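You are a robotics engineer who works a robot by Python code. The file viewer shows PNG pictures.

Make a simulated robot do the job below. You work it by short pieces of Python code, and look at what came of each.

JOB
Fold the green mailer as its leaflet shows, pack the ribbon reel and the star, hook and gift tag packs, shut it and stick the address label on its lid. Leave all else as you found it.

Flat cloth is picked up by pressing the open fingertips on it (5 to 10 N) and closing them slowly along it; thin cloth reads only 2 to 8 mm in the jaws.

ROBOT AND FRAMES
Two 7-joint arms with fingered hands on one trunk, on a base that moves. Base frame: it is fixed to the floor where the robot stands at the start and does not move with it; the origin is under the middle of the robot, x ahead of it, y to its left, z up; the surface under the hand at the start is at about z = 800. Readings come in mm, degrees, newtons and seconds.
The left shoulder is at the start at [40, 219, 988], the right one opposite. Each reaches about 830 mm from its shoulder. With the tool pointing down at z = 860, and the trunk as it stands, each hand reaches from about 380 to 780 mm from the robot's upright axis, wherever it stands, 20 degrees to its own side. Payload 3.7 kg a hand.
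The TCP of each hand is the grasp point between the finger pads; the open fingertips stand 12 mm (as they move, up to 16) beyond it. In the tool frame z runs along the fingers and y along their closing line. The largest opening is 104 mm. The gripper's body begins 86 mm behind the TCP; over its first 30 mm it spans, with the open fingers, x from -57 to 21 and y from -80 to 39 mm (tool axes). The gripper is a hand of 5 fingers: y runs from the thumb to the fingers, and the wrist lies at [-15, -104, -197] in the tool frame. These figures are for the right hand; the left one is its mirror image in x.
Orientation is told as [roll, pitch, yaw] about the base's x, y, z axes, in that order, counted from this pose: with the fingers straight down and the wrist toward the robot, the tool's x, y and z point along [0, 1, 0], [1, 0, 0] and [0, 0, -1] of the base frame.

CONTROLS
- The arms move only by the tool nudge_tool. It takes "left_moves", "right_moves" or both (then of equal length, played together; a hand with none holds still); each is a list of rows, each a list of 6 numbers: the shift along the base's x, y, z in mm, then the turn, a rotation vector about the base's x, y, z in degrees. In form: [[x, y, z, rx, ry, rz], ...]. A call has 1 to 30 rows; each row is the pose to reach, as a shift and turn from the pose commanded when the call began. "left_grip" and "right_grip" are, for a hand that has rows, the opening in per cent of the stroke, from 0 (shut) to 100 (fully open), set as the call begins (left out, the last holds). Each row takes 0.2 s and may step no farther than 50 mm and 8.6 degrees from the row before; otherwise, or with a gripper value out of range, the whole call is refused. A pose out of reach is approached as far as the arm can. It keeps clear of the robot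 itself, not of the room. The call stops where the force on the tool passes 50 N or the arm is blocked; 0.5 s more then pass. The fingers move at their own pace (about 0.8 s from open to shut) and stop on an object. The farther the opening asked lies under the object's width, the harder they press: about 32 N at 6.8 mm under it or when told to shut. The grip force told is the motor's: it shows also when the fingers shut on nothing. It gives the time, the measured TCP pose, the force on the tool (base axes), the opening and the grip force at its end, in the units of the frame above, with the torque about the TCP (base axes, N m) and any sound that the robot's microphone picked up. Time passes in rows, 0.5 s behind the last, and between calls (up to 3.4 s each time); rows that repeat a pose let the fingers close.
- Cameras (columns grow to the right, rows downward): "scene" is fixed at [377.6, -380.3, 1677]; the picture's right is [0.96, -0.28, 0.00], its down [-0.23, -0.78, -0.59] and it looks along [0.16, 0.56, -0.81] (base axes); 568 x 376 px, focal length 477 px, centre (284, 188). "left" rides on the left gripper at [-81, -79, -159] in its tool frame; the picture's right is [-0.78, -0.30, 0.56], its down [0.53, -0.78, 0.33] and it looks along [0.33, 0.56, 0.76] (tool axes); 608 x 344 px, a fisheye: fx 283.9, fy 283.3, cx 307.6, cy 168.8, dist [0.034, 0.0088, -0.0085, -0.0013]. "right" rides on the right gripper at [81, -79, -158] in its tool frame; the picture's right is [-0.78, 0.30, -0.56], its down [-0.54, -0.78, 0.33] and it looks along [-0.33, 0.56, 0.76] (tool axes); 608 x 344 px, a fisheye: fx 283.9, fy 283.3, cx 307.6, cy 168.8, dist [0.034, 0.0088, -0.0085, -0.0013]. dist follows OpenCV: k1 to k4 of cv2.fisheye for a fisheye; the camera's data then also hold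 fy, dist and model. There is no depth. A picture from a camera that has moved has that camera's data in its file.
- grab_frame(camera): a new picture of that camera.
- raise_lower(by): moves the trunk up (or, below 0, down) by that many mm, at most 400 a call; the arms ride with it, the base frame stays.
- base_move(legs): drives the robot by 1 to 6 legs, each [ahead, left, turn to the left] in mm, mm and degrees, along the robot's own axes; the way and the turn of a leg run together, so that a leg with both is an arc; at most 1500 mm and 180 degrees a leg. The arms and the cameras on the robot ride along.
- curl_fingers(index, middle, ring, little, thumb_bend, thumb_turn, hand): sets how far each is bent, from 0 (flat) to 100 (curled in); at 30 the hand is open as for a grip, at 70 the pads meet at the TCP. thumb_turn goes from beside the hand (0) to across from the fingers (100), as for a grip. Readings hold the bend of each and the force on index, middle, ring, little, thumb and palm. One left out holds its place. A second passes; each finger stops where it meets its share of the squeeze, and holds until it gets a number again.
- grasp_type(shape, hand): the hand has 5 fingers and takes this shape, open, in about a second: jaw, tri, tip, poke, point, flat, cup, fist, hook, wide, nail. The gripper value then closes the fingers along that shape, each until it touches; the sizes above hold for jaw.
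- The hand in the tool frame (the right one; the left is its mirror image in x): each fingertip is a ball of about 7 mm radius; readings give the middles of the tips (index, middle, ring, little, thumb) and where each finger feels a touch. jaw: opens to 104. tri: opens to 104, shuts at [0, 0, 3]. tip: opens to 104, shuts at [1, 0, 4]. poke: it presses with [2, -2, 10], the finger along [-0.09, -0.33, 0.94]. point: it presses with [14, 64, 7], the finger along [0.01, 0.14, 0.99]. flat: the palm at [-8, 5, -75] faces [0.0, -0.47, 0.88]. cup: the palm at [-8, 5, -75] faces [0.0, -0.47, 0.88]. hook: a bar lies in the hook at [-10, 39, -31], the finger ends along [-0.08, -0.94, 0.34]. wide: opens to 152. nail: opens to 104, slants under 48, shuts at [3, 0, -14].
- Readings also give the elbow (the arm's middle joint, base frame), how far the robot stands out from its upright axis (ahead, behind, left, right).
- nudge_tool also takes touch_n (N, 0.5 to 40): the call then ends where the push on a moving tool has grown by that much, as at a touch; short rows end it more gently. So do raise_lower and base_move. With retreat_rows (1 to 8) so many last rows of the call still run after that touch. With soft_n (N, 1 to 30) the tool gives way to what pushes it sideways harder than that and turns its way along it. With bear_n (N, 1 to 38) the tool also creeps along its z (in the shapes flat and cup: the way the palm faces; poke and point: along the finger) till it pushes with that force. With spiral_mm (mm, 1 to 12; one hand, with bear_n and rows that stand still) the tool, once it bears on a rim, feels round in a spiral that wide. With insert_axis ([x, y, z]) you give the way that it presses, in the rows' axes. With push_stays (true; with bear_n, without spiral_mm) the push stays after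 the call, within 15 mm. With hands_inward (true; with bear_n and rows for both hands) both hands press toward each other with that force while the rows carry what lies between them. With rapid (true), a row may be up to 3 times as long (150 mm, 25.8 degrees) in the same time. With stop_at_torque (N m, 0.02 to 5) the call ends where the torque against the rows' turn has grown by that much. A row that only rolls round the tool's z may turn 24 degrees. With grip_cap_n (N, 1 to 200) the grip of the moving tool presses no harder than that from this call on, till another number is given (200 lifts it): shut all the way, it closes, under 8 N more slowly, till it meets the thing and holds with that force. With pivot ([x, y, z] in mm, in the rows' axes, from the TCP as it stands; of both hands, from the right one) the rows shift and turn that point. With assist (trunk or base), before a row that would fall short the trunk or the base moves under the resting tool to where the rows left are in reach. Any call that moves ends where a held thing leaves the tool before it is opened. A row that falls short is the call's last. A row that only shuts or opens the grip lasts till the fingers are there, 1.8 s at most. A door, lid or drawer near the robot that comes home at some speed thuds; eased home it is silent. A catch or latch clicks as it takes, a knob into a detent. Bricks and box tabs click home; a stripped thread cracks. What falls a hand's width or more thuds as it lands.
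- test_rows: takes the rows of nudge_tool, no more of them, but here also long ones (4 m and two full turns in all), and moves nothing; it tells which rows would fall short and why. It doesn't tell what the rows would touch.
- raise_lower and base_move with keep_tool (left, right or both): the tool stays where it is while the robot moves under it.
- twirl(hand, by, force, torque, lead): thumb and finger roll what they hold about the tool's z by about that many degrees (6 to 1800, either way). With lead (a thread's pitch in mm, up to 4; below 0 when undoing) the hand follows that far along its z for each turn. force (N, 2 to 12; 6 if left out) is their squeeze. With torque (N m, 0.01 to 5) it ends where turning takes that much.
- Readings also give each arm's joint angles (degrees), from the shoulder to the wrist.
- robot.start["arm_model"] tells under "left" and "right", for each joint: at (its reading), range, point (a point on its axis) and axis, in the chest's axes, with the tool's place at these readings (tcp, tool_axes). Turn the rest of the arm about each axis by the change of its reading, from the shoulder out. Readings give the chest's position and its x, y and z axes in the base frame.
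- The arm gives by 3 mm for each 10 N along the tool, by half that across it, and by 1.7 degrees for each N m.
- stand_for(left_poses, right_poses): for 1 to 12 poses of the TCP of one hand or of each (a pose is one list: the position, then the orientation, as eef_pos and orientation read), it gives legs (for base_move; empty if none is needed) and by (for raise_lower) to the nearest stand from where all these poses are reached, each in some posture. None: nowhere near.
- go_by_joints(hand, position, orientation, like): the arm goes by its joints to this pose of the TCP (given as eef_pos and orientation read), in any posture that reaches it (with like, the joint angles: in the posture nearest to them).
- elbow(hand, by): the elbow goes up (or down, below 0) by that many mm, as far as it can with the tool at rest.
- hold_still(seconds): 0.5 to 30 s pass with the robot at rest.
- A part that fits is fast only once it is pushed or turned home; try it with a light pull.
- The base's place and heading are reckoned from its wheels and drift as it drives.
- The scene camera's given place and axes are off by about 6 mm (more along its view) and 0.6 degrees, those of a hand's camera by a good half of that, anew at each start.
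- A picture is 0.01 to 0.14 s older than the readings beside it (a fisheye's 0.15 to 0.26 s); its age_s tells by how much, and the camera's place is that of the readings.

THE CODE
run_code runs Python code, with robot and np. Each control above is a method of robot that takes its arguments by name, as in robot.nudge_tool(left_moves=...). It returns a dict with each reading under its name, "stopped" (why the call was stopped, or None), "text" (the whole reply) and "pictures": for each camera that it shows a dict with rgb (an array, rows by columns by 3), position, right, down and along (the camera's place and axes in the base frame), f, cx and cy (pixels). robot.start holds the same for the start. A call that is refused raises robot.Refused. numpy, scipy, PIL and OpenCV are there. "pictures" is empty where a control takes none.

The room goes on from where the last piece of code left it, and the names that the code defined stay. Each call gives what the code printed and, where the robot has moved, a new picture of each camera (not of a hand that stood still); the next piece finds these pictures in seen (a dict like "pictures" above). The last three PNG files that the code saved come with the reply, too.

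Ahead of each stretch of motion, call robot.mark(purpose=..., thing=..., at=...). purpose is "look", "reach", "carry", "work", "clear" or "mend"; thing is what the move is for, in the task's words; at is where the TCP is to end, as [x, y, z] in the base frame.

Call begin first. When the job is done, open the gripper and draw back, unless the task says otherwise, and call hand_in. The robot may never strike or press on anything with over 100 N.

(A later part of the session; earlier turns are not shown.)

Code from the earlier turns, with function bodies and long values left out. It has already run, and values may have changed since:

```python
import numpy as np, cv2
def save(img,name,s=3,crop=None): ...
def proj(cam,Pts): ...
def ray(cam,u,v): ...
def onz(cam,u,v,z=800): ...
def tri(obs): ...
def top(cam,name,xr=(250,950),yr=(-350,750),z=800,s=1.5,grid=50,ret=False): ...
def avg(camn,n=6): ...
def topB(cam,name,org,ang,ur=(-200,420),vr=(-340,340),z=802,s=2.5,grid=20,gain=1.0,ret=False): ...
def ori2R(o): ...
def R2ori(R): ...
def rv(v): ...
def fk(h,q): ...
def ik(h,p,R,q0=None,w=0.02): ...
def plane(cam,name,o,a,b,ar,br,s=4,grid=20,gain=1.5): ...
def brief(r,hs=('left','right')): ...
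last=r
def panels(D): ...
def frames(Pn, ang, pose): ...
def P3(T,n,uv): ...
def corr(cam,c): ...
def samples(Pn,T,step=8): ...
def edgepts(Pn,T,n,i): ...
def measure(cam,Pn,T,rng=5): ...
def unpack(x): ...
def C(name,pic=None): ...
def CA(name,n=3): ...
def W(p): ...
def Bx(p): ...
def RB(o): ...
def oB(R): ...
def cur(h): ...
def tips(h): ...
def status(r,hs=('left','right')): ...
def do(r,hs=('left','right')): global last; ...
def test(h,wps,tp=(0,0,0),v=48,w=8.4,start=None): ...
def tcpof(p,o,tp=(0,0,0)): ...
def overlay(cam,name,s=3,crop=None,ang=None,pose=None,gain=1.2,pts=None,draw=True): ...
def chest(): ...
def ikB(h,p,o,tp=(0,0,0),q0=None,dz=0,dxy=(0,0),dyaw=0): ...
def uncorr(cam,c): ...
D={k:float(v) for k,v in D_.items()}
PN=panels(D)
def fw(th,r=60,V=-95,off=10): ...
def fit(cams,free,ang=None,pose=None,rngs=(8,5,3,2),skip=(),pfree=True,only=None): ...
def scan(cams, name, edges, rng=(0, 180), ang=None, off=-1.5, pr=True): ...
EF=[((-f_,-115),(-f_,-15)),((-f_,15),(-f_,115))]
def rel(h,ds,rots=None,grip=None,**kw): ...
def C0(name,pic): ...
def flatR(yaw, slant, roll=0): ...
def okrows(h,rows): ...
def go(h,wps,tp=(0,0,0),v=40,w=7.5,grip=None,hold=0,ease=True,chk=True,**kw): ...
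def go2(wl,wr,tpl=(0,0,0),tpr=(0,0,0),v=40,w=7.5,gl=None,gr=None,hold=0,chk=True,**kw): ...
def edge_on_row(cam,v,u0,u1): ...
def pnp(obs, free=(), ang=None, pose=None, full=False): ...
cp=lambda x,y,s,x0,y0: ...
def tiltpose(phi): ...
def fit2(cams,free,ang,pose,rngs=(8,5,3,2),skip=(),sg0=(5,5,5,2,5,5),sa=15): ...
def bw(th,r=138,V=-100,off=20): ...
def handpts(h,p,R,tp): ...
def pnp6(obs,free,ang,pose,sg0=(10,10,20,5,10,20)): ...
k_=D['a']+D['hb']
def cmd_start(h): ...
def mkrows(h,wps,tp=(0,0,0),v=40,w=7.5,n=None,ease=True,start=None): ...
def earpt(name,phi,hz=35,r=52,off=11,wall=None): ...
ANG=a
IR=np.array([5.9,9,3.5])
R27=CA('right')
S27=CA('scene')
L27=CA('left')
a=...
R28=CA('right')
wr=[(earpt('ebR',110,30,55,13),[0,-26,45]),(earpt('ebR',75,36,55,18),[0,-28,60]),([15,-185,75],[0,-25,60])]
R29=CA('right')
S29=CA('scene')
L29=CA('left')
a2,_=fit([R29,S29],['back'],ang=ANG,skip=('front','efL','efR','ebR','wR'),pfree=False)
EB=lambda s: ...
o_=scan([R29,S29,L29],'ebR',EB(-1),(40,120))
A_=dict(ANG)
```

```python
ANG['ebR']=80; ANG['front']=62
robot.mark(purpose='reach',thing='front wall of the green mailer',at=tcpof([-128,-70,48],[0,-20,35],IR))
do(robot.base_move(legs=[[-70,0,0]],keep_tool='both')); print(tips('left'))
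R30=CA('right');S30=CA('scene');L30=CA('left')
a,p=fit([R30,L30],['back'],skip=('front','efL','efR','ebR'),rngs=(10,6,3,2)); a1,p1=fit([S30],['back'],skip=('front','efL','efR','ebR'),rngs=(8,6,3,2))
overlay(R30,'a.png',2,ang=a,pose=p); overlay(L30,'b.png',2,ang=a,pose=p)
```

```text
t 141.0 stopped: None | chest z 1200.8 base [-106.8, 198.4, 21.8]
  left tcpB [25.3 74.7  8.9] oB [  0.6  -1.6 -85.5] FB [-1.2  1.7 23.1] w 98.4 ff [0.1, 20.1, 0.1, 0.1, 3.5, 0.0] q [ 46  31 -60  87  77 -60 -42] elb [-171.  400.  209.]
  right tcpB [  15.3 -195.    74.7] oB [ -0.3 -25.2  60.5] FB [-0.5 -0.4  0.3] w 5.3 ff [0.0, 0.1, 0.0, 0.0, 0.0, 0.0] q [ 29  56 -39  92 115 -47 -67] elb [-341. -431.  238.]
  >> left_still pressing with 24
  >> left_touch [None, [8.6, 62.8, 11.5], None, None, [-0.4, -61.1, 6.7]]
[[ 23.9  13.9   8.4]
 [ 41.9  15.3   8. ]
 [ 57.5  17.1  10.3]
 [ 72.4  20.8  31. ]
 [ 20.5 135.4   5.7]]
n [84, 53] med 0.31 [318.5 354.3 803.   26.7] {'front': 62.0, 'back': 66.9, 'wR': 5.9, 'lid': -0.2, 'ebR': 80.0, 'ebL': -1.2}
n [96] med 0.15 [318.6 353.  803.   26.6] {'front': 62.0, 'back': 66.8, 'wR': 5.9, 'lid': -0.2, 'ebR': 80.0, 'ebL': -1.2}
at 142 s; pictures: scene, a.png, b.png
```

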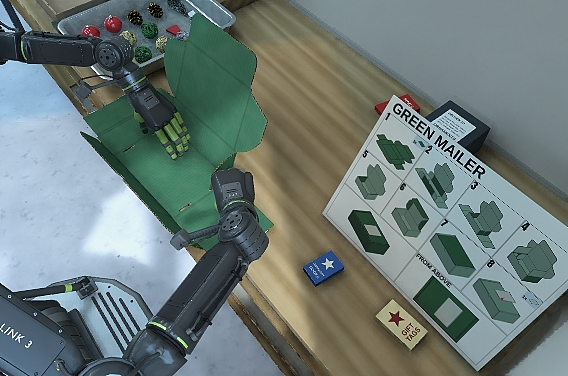

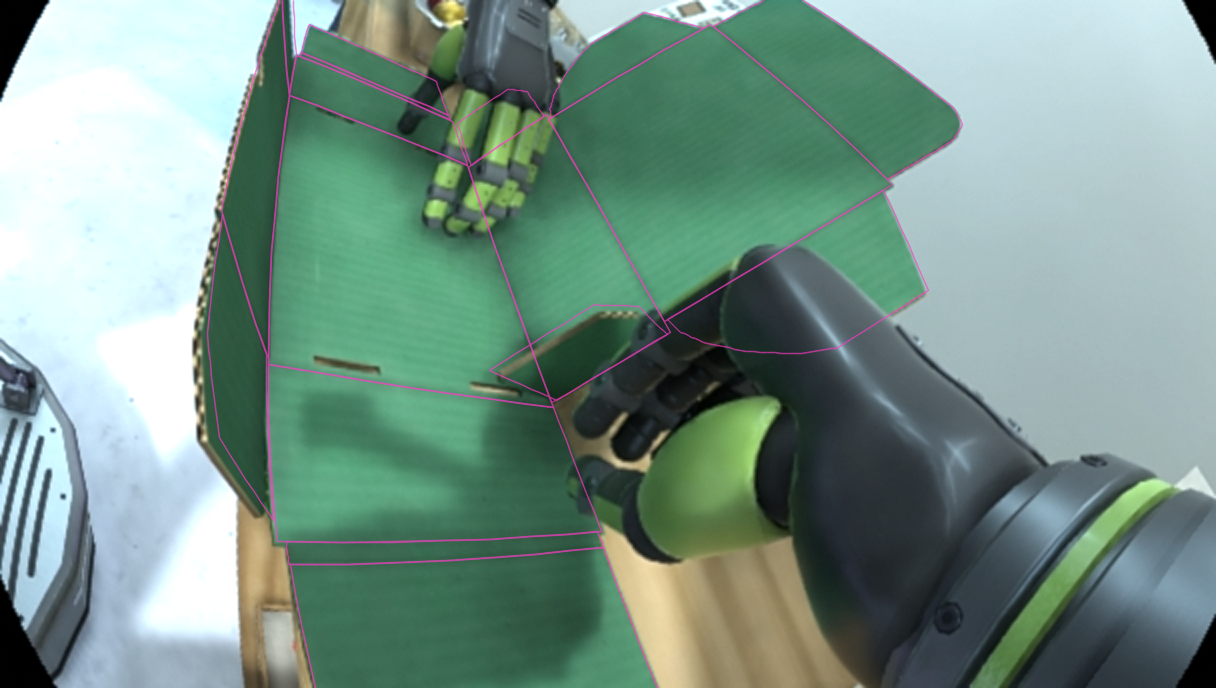

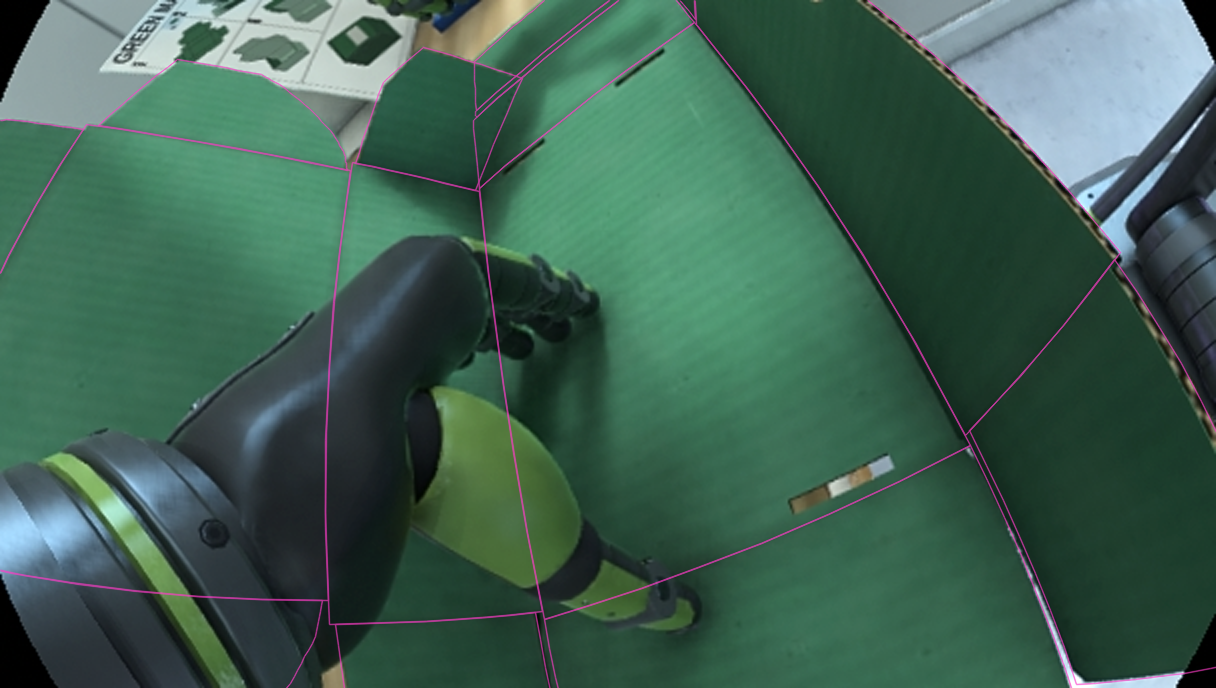

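```python
import inspect
BOX=p.copy()
print(BOX, ANG, D)
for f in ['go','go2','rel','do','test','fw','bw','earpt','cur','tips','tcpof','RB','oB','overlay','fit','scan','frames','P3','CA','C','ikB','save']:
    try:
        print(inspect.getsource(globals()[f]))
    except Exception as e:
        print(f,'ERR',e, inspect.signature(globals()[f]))
```

```text
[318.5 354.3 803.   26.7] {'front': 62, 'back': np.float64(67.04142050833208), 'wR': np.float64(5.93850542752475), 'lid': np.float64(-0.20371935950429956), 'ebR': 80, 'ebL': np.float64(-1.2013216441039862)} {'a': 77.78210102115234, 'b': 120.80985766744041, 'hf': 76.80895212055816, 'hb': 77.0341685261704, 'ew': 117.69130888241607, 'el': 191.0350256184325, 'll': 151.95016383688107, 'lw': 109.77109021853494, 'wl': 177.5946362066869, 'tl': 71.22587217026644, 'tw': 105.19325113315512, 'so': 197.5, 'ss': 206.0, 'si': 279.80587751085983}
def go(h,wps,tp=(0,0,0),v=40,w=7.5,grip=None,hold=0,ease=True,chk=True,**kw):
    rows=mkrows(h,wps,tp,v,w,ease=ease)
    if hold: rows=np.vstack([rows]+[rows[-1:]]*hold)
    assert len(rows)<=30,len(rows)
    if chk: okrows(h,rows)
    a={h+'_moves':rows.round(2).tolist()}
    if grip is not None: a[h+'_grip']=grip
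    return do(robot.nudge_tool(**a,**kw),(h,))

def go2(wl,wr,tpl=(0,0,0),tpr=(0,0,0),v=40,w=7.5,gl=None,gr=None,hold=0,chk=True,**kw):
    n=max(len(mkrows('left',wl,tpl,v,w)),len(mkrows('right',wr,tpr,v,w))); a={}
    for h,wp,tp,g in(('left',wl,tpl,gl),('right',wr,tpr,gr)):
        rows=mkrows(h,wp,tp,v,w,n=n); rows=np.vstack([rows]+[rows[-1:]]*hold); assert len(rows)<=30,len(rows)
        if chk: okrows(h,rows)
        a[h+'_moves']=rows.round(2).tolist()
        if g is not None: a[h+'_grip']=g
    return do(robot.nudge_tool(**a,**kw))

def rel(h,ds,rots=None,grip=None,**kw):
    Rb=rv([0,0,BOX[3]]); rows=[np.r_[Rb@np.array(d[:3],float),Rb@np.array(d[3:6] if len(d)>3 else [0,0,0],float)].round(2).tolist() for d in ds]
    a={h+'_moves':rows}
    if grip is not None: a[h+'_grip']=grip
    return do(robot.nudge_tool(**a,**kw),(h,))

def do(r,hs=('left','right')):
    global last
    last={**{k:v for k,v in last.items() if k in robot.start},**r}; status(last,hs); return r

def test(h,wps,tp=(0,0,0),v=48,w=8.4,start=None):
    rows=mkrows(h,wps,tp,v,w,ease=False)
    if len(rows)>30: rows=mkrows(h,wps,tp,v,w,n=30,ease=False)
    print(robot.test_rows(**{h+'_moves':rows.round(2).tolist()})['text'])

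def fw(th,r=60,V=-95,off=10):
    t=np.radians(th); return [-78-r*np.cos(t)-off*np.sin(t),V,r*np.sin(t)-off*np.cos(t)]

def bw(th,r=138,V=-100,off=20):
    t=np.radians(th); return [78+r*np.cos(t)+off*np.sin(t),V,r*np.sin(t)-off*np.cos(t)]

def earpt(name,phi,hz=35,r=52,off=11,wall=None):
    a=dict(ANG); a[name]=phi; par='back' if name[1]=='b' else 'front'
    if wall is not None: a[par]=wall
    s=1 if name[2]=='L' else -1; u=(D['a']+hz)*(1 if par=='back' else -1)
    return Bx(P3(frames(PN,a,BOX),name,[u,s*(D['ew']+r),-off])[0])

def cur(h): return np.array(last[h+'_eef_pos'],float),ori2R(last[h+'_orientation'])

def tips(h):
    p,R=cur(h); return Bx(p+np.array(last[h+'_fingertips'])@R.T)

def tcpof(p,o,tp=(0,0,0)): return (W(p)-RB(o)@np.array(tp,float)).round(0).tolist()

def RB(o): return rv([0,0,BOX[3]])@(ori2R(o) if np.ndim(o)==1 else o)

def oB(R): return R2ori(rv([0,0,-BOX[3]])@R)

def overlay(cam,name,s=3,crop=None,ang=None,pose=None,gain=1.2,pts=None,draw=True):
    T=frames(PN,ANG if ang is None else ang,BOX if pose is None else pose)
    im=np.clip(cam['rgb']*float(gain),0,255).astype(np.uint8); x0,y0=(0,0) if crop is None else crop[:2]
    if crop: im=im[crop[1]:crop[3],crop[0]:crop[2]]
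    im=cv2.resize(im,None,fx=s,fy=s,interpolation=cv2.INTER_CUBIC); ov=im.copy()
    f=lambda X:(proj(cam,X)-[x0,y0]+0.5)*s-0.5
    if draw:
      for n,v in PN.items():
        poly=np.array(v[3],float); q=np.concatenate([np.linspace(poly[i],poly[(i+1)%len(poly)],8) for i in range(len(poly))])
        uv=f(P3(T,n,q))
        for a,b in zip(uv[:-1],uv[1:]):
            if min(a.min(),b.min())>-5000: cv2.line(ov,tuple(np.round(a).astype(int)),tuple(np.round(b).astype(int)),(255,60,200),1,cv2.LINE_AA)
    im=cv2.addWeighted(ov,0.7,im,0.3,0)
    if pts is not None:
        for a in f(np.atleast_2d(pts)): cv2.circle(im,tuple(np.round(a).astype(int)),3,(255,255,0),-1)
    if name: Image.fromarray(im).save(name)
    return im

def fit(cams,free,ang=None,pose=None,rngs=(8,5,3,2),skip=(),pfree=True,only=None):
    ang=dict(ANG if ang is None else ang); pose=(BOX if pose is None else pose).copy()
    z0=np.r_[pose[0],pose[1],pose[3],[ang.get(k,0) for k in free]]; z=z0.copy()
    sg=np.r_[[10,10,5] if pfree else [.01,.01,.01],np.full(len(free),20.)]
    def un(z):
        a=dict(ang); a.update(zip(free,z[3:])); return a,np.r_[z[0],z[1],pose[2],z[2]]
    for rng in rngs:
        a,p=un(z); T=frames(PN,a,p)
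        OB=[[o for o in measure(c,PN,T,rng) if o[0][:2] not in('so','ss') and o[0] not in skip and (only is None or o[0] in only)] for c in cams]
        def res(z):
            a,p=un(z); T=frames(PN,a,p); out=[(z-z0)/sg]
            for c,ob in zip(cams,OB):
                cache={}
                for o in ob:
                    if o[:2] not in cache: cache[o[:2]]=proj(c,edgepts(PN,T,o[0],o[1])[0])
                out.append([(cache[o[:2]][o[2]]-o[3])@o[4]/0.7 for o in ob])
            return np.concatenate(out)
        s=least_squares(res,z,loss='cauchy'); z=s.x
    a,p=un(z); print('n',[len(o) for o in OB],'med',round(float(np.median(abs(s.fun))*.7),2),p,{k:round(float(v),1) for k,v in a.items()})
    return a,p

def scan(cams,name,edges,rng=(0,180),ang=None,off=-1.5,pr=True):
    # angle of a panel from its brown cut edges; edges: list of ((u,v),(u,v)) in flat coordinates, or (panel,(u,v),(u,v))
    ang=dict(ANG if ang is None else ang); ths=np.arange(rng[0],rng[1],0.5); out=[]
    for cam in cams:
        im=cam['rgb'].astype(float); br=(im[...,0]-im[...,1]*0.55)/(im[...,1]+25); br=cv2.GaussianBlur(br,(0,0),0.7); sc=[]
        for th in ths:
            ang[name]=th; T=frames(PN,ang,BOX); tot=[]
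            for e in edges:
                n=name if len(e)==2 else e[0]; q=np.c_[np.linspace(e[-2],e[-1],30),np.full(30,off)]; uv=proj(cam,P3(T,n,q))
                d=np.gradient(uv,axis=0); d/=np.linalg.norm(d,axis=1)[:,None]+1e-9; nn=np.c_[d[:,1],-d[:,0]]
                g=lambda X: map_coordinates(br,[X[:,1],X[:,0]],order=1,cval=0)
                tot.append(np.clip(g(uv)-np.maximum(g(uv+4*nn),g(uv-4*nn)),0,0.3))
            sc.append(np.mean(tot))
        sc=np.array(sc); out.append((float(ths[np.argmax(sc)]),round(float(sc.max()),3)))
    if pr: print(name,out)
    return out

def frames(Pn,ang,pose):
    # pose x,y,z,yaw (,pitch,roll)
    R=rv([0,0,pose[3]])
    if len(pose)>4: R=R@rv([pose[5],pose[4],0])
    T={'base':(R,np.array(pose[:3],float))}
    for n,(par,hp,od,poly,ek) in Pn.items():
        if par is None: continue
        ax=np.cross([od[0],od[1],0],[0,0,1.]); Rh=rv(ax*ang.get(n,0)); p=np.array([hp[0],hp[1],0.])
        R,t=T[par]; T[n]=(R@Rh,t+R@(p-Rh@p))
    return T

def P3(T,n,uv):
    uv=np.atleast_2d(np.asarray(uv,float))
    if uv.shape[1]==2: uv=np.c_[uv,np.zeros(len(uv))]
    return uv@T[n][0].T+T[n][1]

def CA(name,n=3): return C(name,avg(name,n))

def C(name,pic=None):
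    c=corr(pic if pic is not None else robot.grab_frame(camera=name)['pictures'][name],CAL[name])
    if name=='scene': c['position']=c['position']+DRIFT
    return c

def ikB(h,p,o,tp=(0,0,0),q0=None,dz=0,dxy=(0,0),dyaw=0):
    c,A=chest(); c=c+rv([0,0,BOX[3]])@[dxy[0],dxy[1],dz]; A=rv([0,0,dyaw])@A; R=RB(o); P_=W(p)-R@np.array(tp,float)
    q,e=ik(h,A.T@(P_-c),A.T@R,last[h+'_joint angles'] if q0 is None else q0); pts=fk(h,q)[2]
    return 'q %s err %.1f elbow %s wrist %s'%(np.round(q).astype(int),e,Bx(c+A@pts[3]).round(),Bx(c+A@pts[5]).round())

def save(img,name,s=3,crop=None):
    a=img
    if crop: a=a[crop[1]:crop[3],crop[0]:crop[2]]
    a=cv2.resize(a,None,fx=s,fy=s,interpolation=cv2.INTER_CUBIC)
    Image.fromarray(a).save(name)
at 142 s; pictures: none, as the robot has not moved
```

```python
print(PN)
cs=CA('scene'); cl=CA('left'); cr=CA('right')
overlay(cs,'s.png',s=2)
overlay(cl,'l.png',s=2)
overlay(cr,'r.png',s=2)
print(tips('left').round(),tips('right').round(),oB(cur('right')[1]),oB(cur('left')[1]))
```

```text
{'base': (None, None, None, [(-77.78210102115234, -120.80985766744041), (-77.78210102115234, 120.80985766744041), (77.78210102115234, 120.80985766744041), (77.78210102115234, -120.80985766744041)], 'cccc'), 'front': ('base', (-77.78210102115234, 0), (-1, 0), [(-77.78210102115234, -117.69130888241607), (-154.59105314171052, -117.69130888241607), (-154.59105314171052, -12), (-154.59105314171052, 12), (-154.59105314171052, 117.69130888241607), (-77.78210102115234, 117.69130888241607)], 'conocn'), 'back': ('base', (77.78210102115234, 0), (1, 0), [(77.78210102115234, -117.69130888241607), (154.81626954732275, -117.69130888241607), (154.81626954732275, 117.69130888241607), (77.78210102115234, 117.69130888241607)], 'cccn'), 'lid': ('back', (154.81626954732275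, 0), (1, 0), [(154.81626954732275, -109.77109021853494), (306.7664333842038, -109.77109021853494), (306.7664333842038, 109.77109021853494), (154.81626954732275, 109.77109021853494)], 'cccn'), 'tuck': ('lid', (306.7664333842038, 0), (1, 0), [(306.7664333842038, -105.19325113315512), (357.99230555447025, -105.19325113315512), (371.99230555447025, -99.19325113315512), (377.99230555447025, -85.19325113315512), (377.99230555447025, 85.19325113315512), (371.99230555447025, 99.19325113315512), (357.99230555447025, 105.19325113315512), (306.7664333842038, 105.19325113315512)], 'onnonnon'), 'efL': ('front', (0, 117.69130888241607), (0, 1), [(-80.78210102115234, 117.69130888241607), (-80.78210102115234, 191.0350256184325), (-136.59105314171052, 191.0350256184325), (-150.59105314171052, 167.0350256184325), (-152.59105314171052, 117.69130888241607)], 'nonnn'), 'ebL': ('back', (0, 117.69130888241607), (0, 1), [(80.78210102115234, 117.69130888241607), (80.78210102115234, 191.0350256184325), (136.81626954732275, 191.0350256184325), (150.81626954732275, 167.0350256184325), (152.81626954732275, 117.69130888241607)], 'nonnn'), 'wL': ('lid', (0, 109.77109021853494), (0, 1), [(156.81626954732275, 109.77109021853494), (159.81626954732275, 121.77109021853494), (168.81626954732275, 136.77109021853494), (183.81626954732275, 152.77109021853494), (203.81626954732275, 168.77109021853494), (221.81626954732275, 177.5946362066869), (276.7664333842038, 177.5946362066869), (299.7664333842038, 109.77109021853494)], 'nnnnnonn'), 'soL': ('base', (0, 120.80985766744041), (0, 1), [(-77.78210102115234, 120.80985766744041), (-77.78210102115234, 197.5), (77.78210102115234, 197.5), (77.78210102115234, 120.80985766744041)], 'ncnn'), 'ssL': ('soL', (0, 197.5), (0, 1), [(-74.78210102115234, 197.5), (-74.78210102115234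, 206.0), (74.78210102115234, 206.0), (74.78210102115234, 197.5)], 'ncnn'), 'siL': ('ssL', (0, 206.0), (0, 1), [(-74.28210102115234, 206.0), (-71.78210102115234, 279.80587751085983), (-20, 279.80587751085983), (20, 279.80587751085983), (71.78210102115234, 279.80587751085983), (74.28210102115234, 206.0)], 'ononon'), 'efR': ('front', (0, -117.69130888241607), (0, -1), [(-80.78210102115234, -117.69130888241607), (-80.78210102115234, -191.0350256184325), (-136.59105314171052, -191.0350256184325), (-150.59105314171052, -167.0350256184325), (-152.59105314171052, -117.69130888241607)], 'nonnn'), 'ebR': ('back', (0, -117.69130888241607), (0, -1), [(80.78210102115234, -117.69130888241607), (80.78210102115234, -191.0350256184325), (136.81626954732275, -191.0350256184325), (150.81626954732275, -167.0350256184325), (152.81626954732275, -117.69130888241607)], 'nonnn'), 'wR': ('lid', (0, -109.77109021853494), (0, -1), [(156.81626954732275, -109.77109021853494), (159.81626954732275, -121.77109021853494), (168.81626954732275, -136.77109021853494), (183.81626954732275, -152.77109021853494), (203.81626954732275, -168.77109021853494), (221.81626954732275, -177.5946362066869), (276.7664333842038, -177.5946362066869), (299.7664333842038, -109.77109021853494)], 'nnnnnonn'), 'soR': ('base', (0, -120.80985766744041), (0, -1), [(-77.78210102115234, -120.80985766744041), (-77.78210102115234, -197.5), (77.78210102115234, -197.5), (77.78210102115234, -120.80985766744041)], 'ncnn'), 'ssR': ('soR', (0, -197.5), (0, -1), [(-74.78210102115234, -197.5), (-74.78210102115234, -206.0), (74.78210102115234, -206.0), (74.78210102115234, -197.5)], 'ncnn'), 'siR': ('ssR', (0, -206.0), (0, -1), [(-74.28210102115234, -206.0), (-71.78210102115234, -279.80587751085983), (-20, -279.80587751085983), (20, -279.80587751085983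), (71.78210102115234, -279.80587751085983), (74.28210102115234, -206.0)], 'ononon')}
[[ 23.  12.   8.]
 [ 41.  13.   8.]
 [ 57.  15.  10.]
 [ 72.  19.  31.]
 [ 21. 134.   6.]] [[  14. -184.   76.]
 [  28. -193.   75.]
 [  42. -202.   78.]
 [  53. -214.   92.]
 [  10. -203.   68.]] [ -0.3 -25.2  60.2] [  0.6  -1.6 -85.8]
at 143 s; pictures: s.png, l.png, r.png
```

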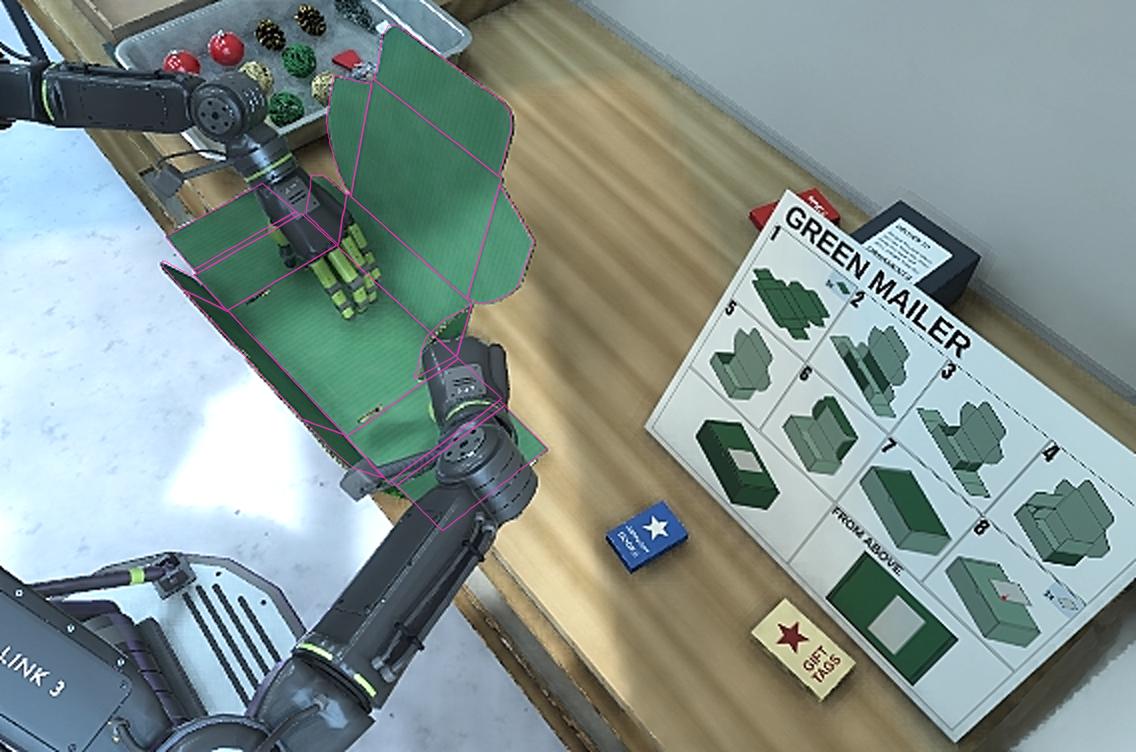

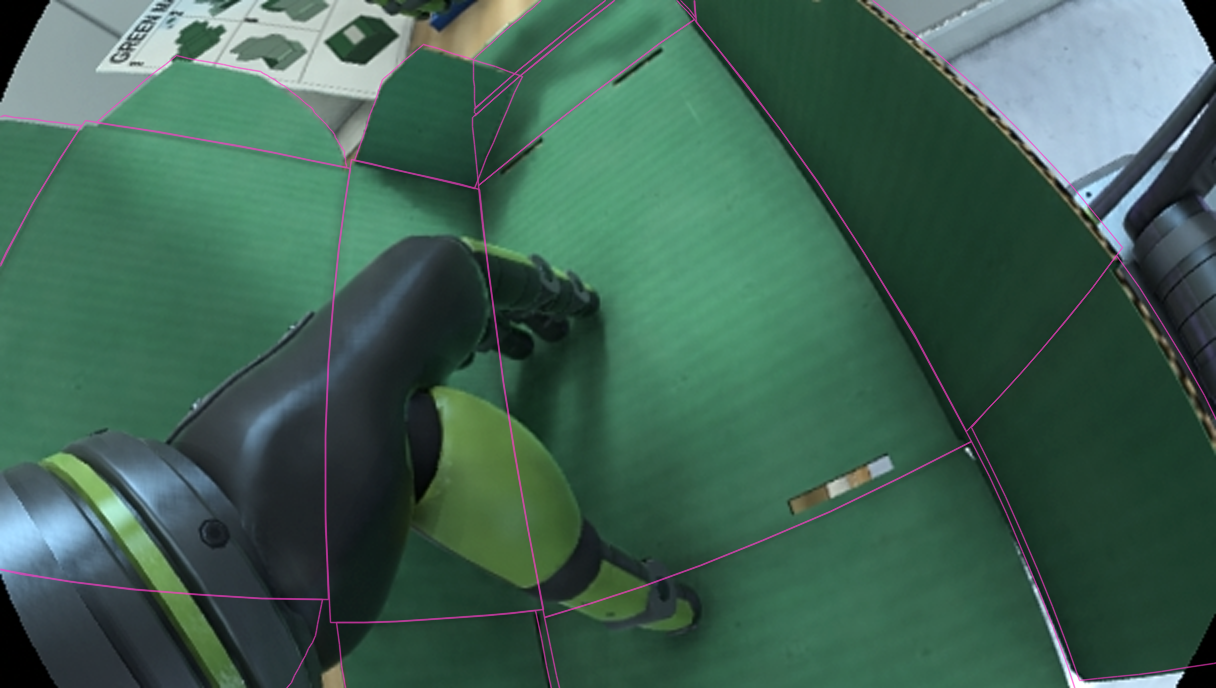

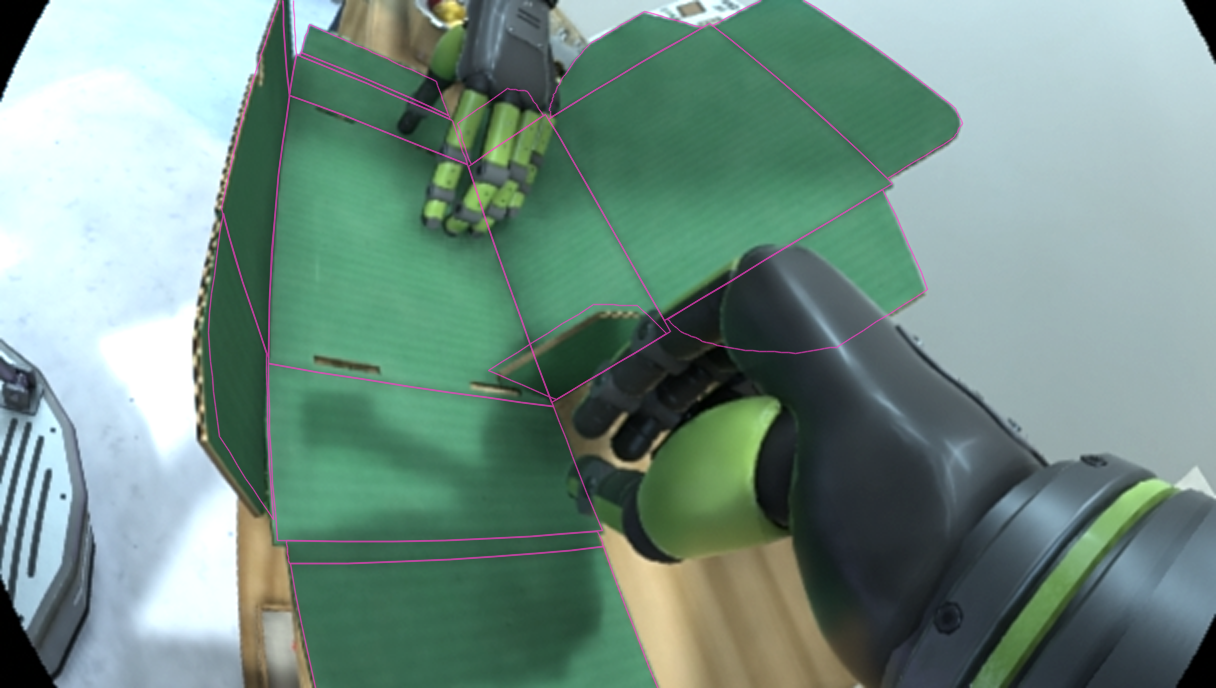

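```python
FT=np.array(last['right_fingertips']); print(FT)
def tipsat(pB,o,tp,FT):
    R=ori2R(o) if np.ndim(o)==1 else o
    return np.array(pB)+(FT-np.array(tp))@R.T
def wallco(P,th):
    t=np.radians(th); P=np.atleast_2d(P); du=-(P[:,0]+78); z=P[:,2]
    return np.c_[du*np.cos(t)+z*np.sin(t), du*np.sin(t)-z*np.cos(t),P[:,1]]  # r, off, V
for th,o in ((62,[0,-20,35]),(62,[0,-20,20]),(90,[0,-15,20]),(120,[0,-5,15]),(143,[0,0,10])):
    P=tipsat(fw(th,58,-60,12),o,IR,FT); print(th,o,wallco(P,th).round().tolist()); print(ikB('right',fw(th,58,-60,12),o,IR))
print(Bx(chest()[0]))
```

```text
[[  5.8  10.9   4. ]
 [-10.8   9.2   4.1]
 [-27.2   9.9   1.2]
 [-42.7  11.8 -13.2]
 [ -0.2  -9.3   3.2]]
62 [0, -20, 35] [[57.0, 10.0, -59.0], [53.0, 3.0, -73.0], [51.0, -6.0, -87.0], [61.0, -18.0, -102.0], [58.0, 24.0, -75.0]]
q [-19  17 -11 135  31 -58 -20] err 0.0 elbow [-516. -252.  103.] wrist [-247. -178.  195.]
62 [0, -20, 20] [[57.0, 10.0, -59.0], [55.0, 7.0, -76.0], [55.0, 1.0, -91.0], [66.0, -8.0, -107.0], [59.0, 27.0, -72.0]]
q [-27  -5  -9 138  13 -58 -25] err 0.0 elbow [-553. -130.  108.] wrist [-273. -140.  195.]
90 [0, -15, 20] [[58.0, 10.0, -59.0], [57.0, 6.0, -76.0], [60.0, 0.0, -91.0], [75.0, -3.0, -106.0], [54.0, 27.0, -72.0]]
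q [-14   6 -16 136   8 -70  -6] err 0.0 elbow [-488. -192.   86.] wrist [-235. -135.  223.]
120 [0, -5, 15] [[59.0, 10.0, -60.0], [60.0, 8.0, -76.0], [65.0, 5.0, -92.0], [80.0, 8.0, -107.0], [49.0, 25.0, -71.0]]
q [  6  17 -30 129   8 -85  18] err 0.0 elbow [-386. -260.   96.] wrist [-180. -114.  246.]
143 [0, 0, 10] [[59.0, 10.0, -60.0], [60.0, 10.0, -76.0], [65.0, 10.0, -92.0], [77.0, 19.0, -107.0], [45.0, 22.0, -69.0]]
q [ 15  19 -35 123   9 -89  27] err 0.0 elbow [-344. -269.  108.] wrist [-147. -100.  245.]
[-448.6   52.4  397.8]
at 143 s; pictures: none, as the robot has not moved
```

```python
def fwp(th,o,r=57,V=-55,off=10):
    P=tipsat(fw(th,r,V,0),o,IR,FT); w=wallco(P[:3],th); 
    return (fw(th,r-(w[:3,0].mean()-r),V,off-w[:,1].min()),o)
wp=[([-60,-172,118],[0,-22,45]),([-140,-105,108],[0,-20,26]),([-150,-58,55],[0,-20,20])]
wp2=[fwp(70,[0,-20,20],off=16),fwp(85,[0,-18,20]),fwp(100,[0,-16,20]),fwp(115,[0,-15,18]),fwp(128,[0,-14,18])]
print([np.round(w[0]) for w in wp2])
robot.mark(purpose='reach',thing='front wall of the green mailer',at=tcpof(*wp[-1],IR))
go('right',wp,IR,v=45,w=8)
robot.mark(purpose='work',thing='front wall of the green mailer',at=tcpof(*fwp(143,[0,-13,18]),IR))
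go('right',wp2,IR,v=12,w=5)
overlay(C('left'),'l.png',s=2,ang={**ANG,'front':128}); overlay(C('right'),'r.png',s=2,ang={**ANG,'front':128})
```

```text
[array([-124.,  -55.,   46.]), array([-105.,  -55.,   55.]), array([-89., -55.,  58.]), array([-72., -55.,  57.]), array([-59., -55.,  52.])]
Traceback (most recent call last):
  File "code66", line 8, in <module>
    go('right',wp,IR,v=45,w=8)
    ~~^^^^^^^^^^^^^^^^^^^^^^^^
  File "code33", line 9, in go
    if chk: okrows(h,rows)
            ~~~~~~^^^^^^^^
  File "code33", line 4, in okrows
    if 'every row is in reach' not in t: raise RuntimeError(t)
                                         ^^^^^^^^^^^^^^^^^^^^^
RuntimeError: right hand would fall short: row 5, 6, 7, 8 (row 5: joint 4 at its end (1 is at the shoulder); short by 8.0 mm and 1.0 degrees; another posture of the arm reaches the last pose; with assist the robot looks for a place from which the rows are in reach)
right fingertips at the last pose, as now bent (base frame): [[212.0, 235.0, 858.0], [224.0, 223.0, 857.0], [235.0, 212.0, 860.0], [245.0, 198.0, 873.0], [203.0, 217.0, 852.0]]
at 143 s; pictures: scene, left
```

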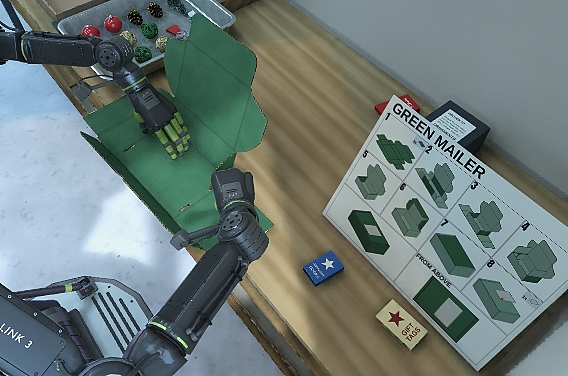

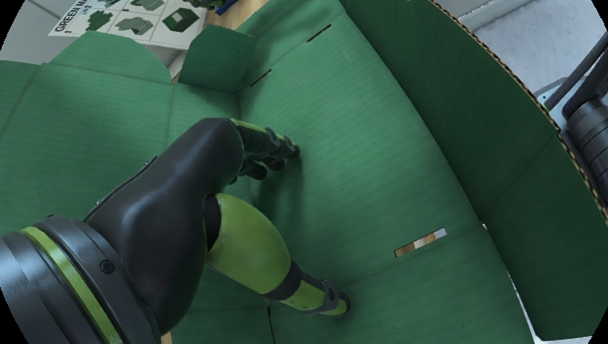

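```python
wp=[([-60,-172,112],[0,-34,48]),([-140,-105,100],[0,-40,36]),([-152,-62,55],[0,-34,26])]
wp2=[fwp(70,[0,-30,22],off=16),fwp(85,[0,-24,20]),fwp(100,[0,-18,20]),fwp(115,[0,-15,18]),fwp(128,[0,-14,18])]
for w_ in wp+wp2: print(np.round(w_[0]),ikB('right',*w_,IR))
test('right',wp+wp2,IR)
```

```text
[ -60 -172  112] q [ -1  70 -25 118 124 -19 -69] err 0.0 elbow [-438. -467.  283.] wrist [-182. -339.  215.]
[-140 -105  100] q [-10  74 -45 137 111  22 -69] err 0.0 elbow [-458. -470.  295.] wrist [-302. -249.  181.]
[-152  -62   55] q [  -5   58  -58  137  133   39 -102] err 0.0 elbow [-458. -428.  214.] wrist [-328. -171.  158.]
[-124.  -55.   45.] q [   5   53  -64  135  145   48 -109] err 0.0 elbow [-425. -413.  193.] wrist [-301. -149.  163.]
[-104.  -55.   55.] q [-28  -7  -8 137  16 -55 -29] err 0.0 elbow [-552. -116.  110.] wrist [-271. -138.  192.]
[-89. -55.  58.] q [-18   1 -14 136   8 -65 -13] err 0.0 elbow [-505. -164.   89.] wrist [-241. -133.  214.]
[-72. -55.  57.] q [-11   5 -18 134   5 -70  -4] err 0.0 elbow [-471. -186.   83.] wrist [-219. -125.  221.]
[-59. -55.  52.] q [ -7   7 -19 131   5 -71  -1] err 0.0 elbow [-451. -199.   82.] wrist [-203. -124.  219.]
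every row is in reach
right fingertips at the last pose, as now bent (base frame): [[292.0, 279.0, 854.0], [303.0, 266.0, 854.0], [315.0, 255.0, 857.0], [325.0, 242.0, 870.0], [282.0, 261.0, 851.0]]
at 143 s; pictures: scene
```

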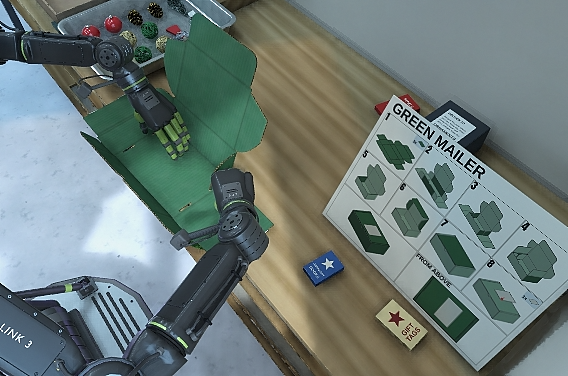

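```python
robot.mark(purpose='reach',thing='front wall of the green mailer',at=tcpof(*wp[-1],IR))
go('right',wp,IR,v=45,w=8)
robot.mark(purpose='work',thing='front wall of the green mailer',at=tcpof(*fwp(143,[0,-13,18]),IR))
go('right',wp2,IR,v=12,w=5)
cl=C('left'); cr=C('right')
print(scan([cl,cr],'front',EF,(90,160)))
overlay(cl,'l.png',s=2,ang={**ANG,'front':128}); overlay(cr,'r.png',s=2,ang={**ANG,'front':128})
```

```text
t 145.9 stopped: None | chest z 1199.9 base [-106.8, 198.4, 21.8]
  right tcpB [-157.9  -72.5   55.6] oB [  0.  -33.9  26.2] FB [0.3 0.8 0.2] w 5.3 ff [0.1, 0.1, 0.0, 0.0, 0.1, 0.0] q [ -14   55  -47  138  137   34 -109] elb [-483. -416.  208.]
  >> left_still pressing with 24
  >> left_touch [None, [7.9, 63.0, 9.9], None, None, [-1.2, -62.1, 7.2]]
  >> right joints allow a turn about the tool's z of [60.0, -40.0]
Traceback (most recent call last):
  File "code68", line 4, in <module>
    go('right',wp2,IR,v=12,w=5)
    ~~^^^^^^^^^^^^^^^^^^^^^^^^^
  File "code33", line 9, in go
    if chk: okrows(h,rows)
            ~~~~~~^^^^^^^^
  File "code33", line 4, in okrows
    if 'every row is in reach' not in t: raise RuntimeError(t)
                                         ^^^^^^^^^^^^^^^^^^^^^
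RuntimeError: right hand would fall short: row 6, 7, 8, 9, 10 (row 6: joint 5 at its end (1 is at the shoulder); short by 4.0 mm and 1.0 degrees; another posture of the arm reaches the last pose; with assist the robot looks for a place from which the rows are in reach)
right fingertips at the last pose, as now bent (base frame): [[292.0, 280.0, 852.0], [303.0, 267.0, 851.0], [314.0, 256.0, 855.0], [324.0, 243.0, 868.0], [282.0, 262.0, 848.0]]
at 146 s; pictures: scene, right, left
```

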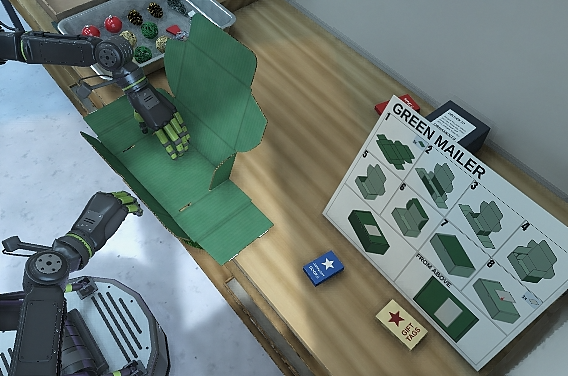

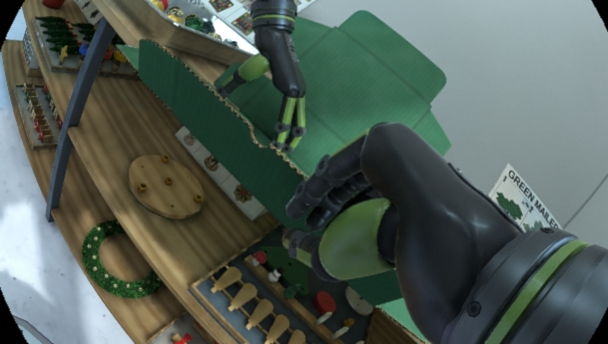

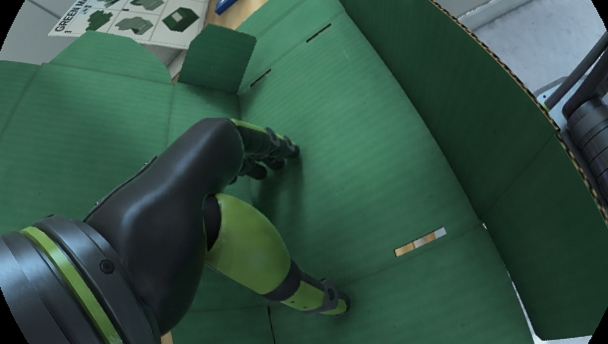

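```python
for ys,ps in (([28,30,32,35,38,40],[-34,-33,-32,-31,-30,-28]),([30,35,40,42,45,45],[-34,-32,-30,-28,-26,-25]),([26,26,26,26,26,26],[-34,-34,-34,-34,-34,-34])):
    wp2=[fwp(th,[0,p_,y_],off=(16 if th==70 else 10)) for th,y_,p_ in zip((70,85,100,115,128,144),ys,ps)]
    test('right',wp2,IR)
    print([wallco(tipsat(*w_,IR,FT),th).round().tolist() for w_,th in zip(wp2[-2:],(128,144))])
```

```text
every row is in reach
right fingertips at the last pose, as now bent (base frame): [[298.0, 283.0, 844.0], [313.0, 276.0, 844.0], [328.0, 269.0, 847.0], [340.0, 258.0, 859.0], [296.0, 264.0, 836.0]]
[[[51.0, 23.0, -54.0], [56.0, 16.0, -68.0], [64.0, 10.0, -81.0], [78.0, 14.0, -97.0], [37.0, 26.0, -70.0]], [[49.0, 20.0, -54.0], [56.0, 14.0, -67.0], [66.0, 10.0, -81.0], [79.0, 17.0, -96.0], [36.0, 19.0, -70.0]]]
every row is in reach
right fingertips at the last pose, as now bent (base frame): [[296.0, 283.0, 845.0], [312.0, 277.0, 844.0], [327.0, 271.0, 848.0], [341.0, 262.0, 860.0], [296.0, 263.0, 837.0]]
[[[50.0, 26.0, -54.0], [56.0, 17.0, -66.0], [65.0, 10.0, -79.0], [81.0, 12.0, -93.0], [38.0, 28.0, -71.0]], [[48.0, 21.0, -54.0], [56.0, 14.0, -67.0], [67.0, 10.0, -79.0], [81.0, 17.0, -93.0], [36.0, 20.0, -71.0]]]
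every row is in reach
right fingertips at the last pose, as now bent (base frame): [[302.0, 285.0, 843.0], [315.0, 274.0, 842.0], [327.0, 264.0, 845.0], [336.0, 249.0, 857.0], [296.0, 268.0, 832.0]]
[[[53.0, 19.0, -54.0], [56.0, 13.0, -70.0], [62.0, 10.0, -85.0], [73.0, 17.0, -102.0], [37.0, 22.0, -67.0]], [[52.0, 16.0, -54.0], [56.0, 11.0, -70.0], [63.0, 10.0, -85.0], [71.0, 20.0, -102.0], [35.0, 15.0, -67.0]]]
at 148 s; pictures: scene, left
```

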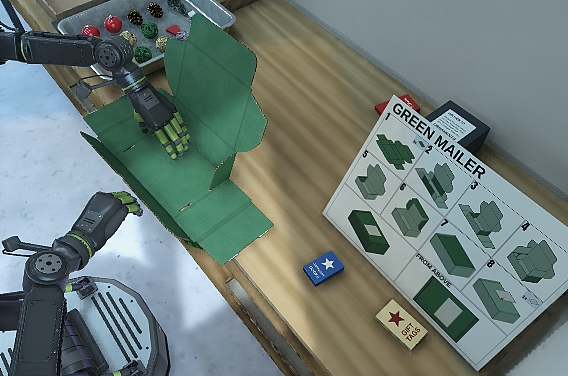

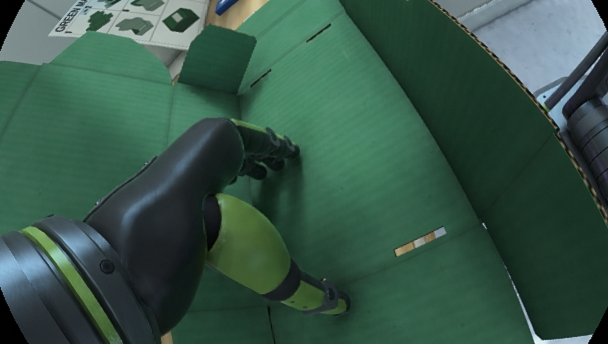

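```python
O=[0,-34,26]
wp2=[fwp(th,O,off=(16 if th==70 else 10)) for th in (70,85,100,115,128)]
robot.mark(purpose='work',thing='front wall of the green mailer',at=tcpof(*fwp(143,O),IR))
go('right',wp2,IR,v=12,w=5)
cl=C('left'); cr=C('right')
print(scan([cl,cr],'front',EF,(90,160)))
overlay(cl,'l.png',s=2,ang={**ANG,'front':128}); overlay(cr,'r.png',s=2,ang={**ANG,'front':128})
```

```text
t 150.1 stopped: None | chest z 1200.0 base [-106.8, 198.4, 21.8]
  right tcpB [-68.5 -65.1  48.5] oB [ -0.1 -34.2  25.5] FB [-2.4 -1.9  1.3] w 5.3 ff [0.0, 0.0, 2.5, 0.0, 0.0, 0.1] q [   7   49  -54  127  154   35 -116] elb [-412. -398.  179.]
  >> left_still pressing with 24
  >> left_touch [None, [8.2, 63.3, 10.4], None, None, [-3.0, -63.4, 8.0]]
  >> right_touch [None, None, [-30.5, 7.6, 7.0], None, None]
  >> right joints allow a turn about the tool's z of [100.0, -290.0]
front [(125.5, 0.187), (129.0, 0.006)]
[(125.5, 0.187), (129.0, 0.006)]
at 150 s; pictures: scene, right, l.png, r.png
```

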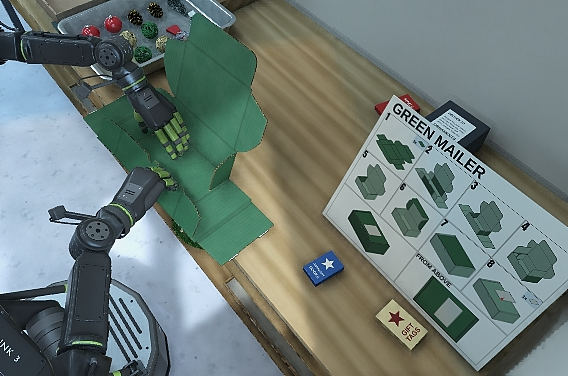

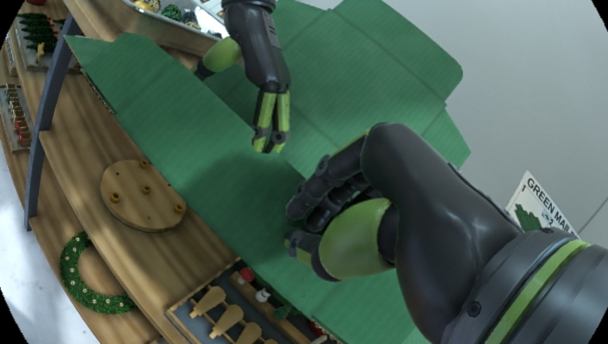

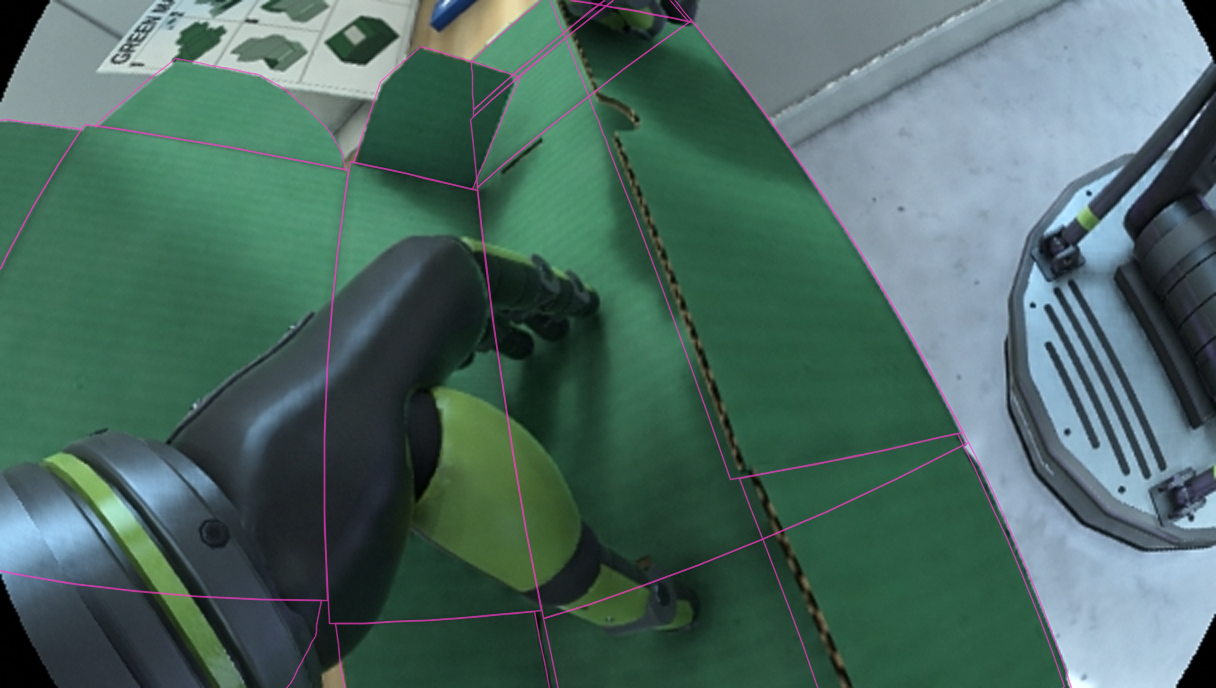

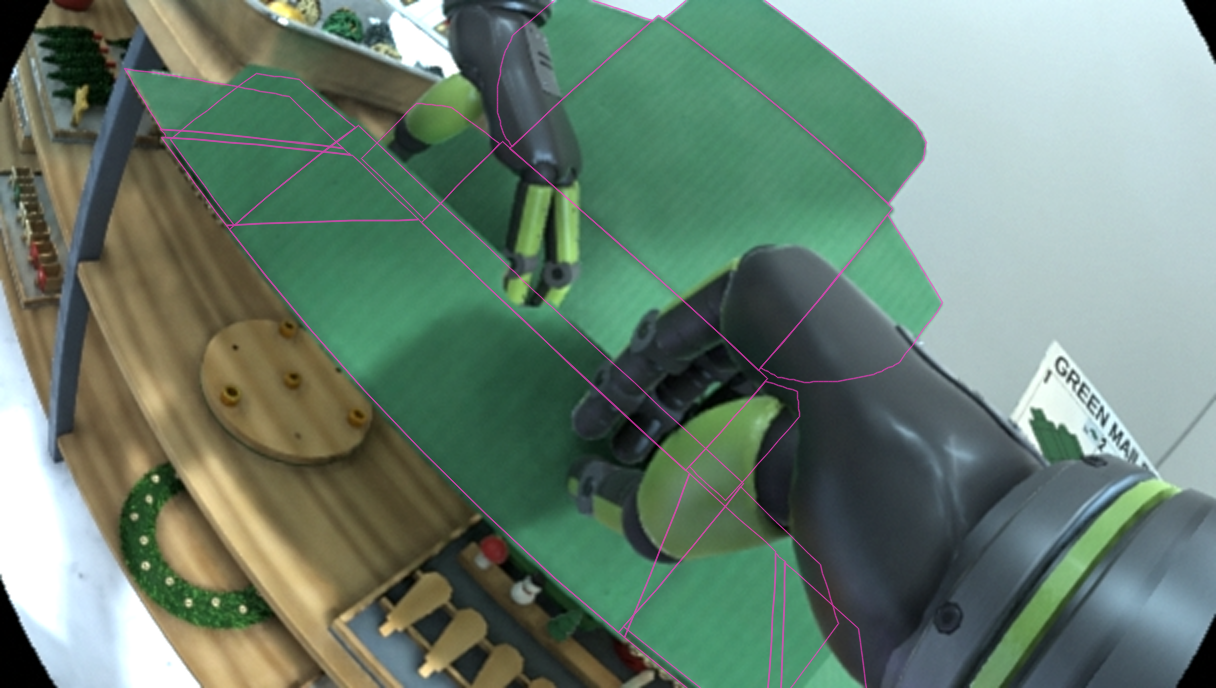

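```python
go('right',[fwp(137,O),fwp(146,O)],IR,v=5,w=5,touch_n=5)
cl=C('left'); print(scan([cl],'front',EF,(100,170)))
do(robot.hold_still(seconds=6),('right',))
cl=C('left'); print(scan([cl],'front',EF,(100,170)))
overlay(cl,'l.png',s=2,ang={**ANG,'front':143})
```

```text
t 152.0 stopped: stopped in row 6 (right hand): the force on the tool changed by as much as was asked; the commanded pose now lies on the row's line, as far along as the tool got | chest z 1199.6 base [-106.8, 198.4, 21.8]
  right tcpB [-54.8 -62.6  42.6] oB [ -0.1 -34.1  26.2] FB [-3.8  0.1  1.6] w 5.3 ff [0.0, 0.0, 4.0, 0.1, 0.0, 0.0] q [  11   49  -57  124  155   34 -114] elb [-395. -399.  184.]
  >> left_still pressing with 24
  >> left_touch [[-5.6, 55.8, 9.0], [7.4, 64.6, 9.8], None, None, [-1.9, -61.8, 7.8]]
  >> right_touch [None, None, [-30.9, 6.9, 8.6], None, None]
  >> right joints allow a turn about the tool's z of [110.0, -290.0]
  >> stopped in row 6 (right hand) the force on the tool changed by as much as was asked; the commanded pose now lies on the row's line, as far along as the tool got
front [(140.0, 0.056)]
[(140.0, 0.056)]
t 158.0 stopped: None | chest z 1199.6 base [-106.8, 198.4, 21.8]
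  right tcpB [-54.8 -62.9  42.9] oB [ -0.2 -34.3  26.1] FB [-4.7 -0.1  2.7] w 5.3 ff [0.0, 0.0, 4.6, 0.1, 0.0, 0.1] q [  11   49  -57  124  155   34 -114] elb [-395. -399.  184.]
  >> left_mean force [-0.26, 1.12, 23.39]
  >> left_still pressing with 24
  >> left_touch [None, [9.0, 63.9, 9.8], None, None, [0.3, -59.2, 7.7]]
  >> right_mean force [-3.59, -2.65, 2.26]
  >> right_touch [None, None, [-31.5, 7.9, 7.8], None, None]
front [(142.5, 0.057)]
[(142.5, 0.057)]
at 158 s; pictures: scene, right, l.png
```

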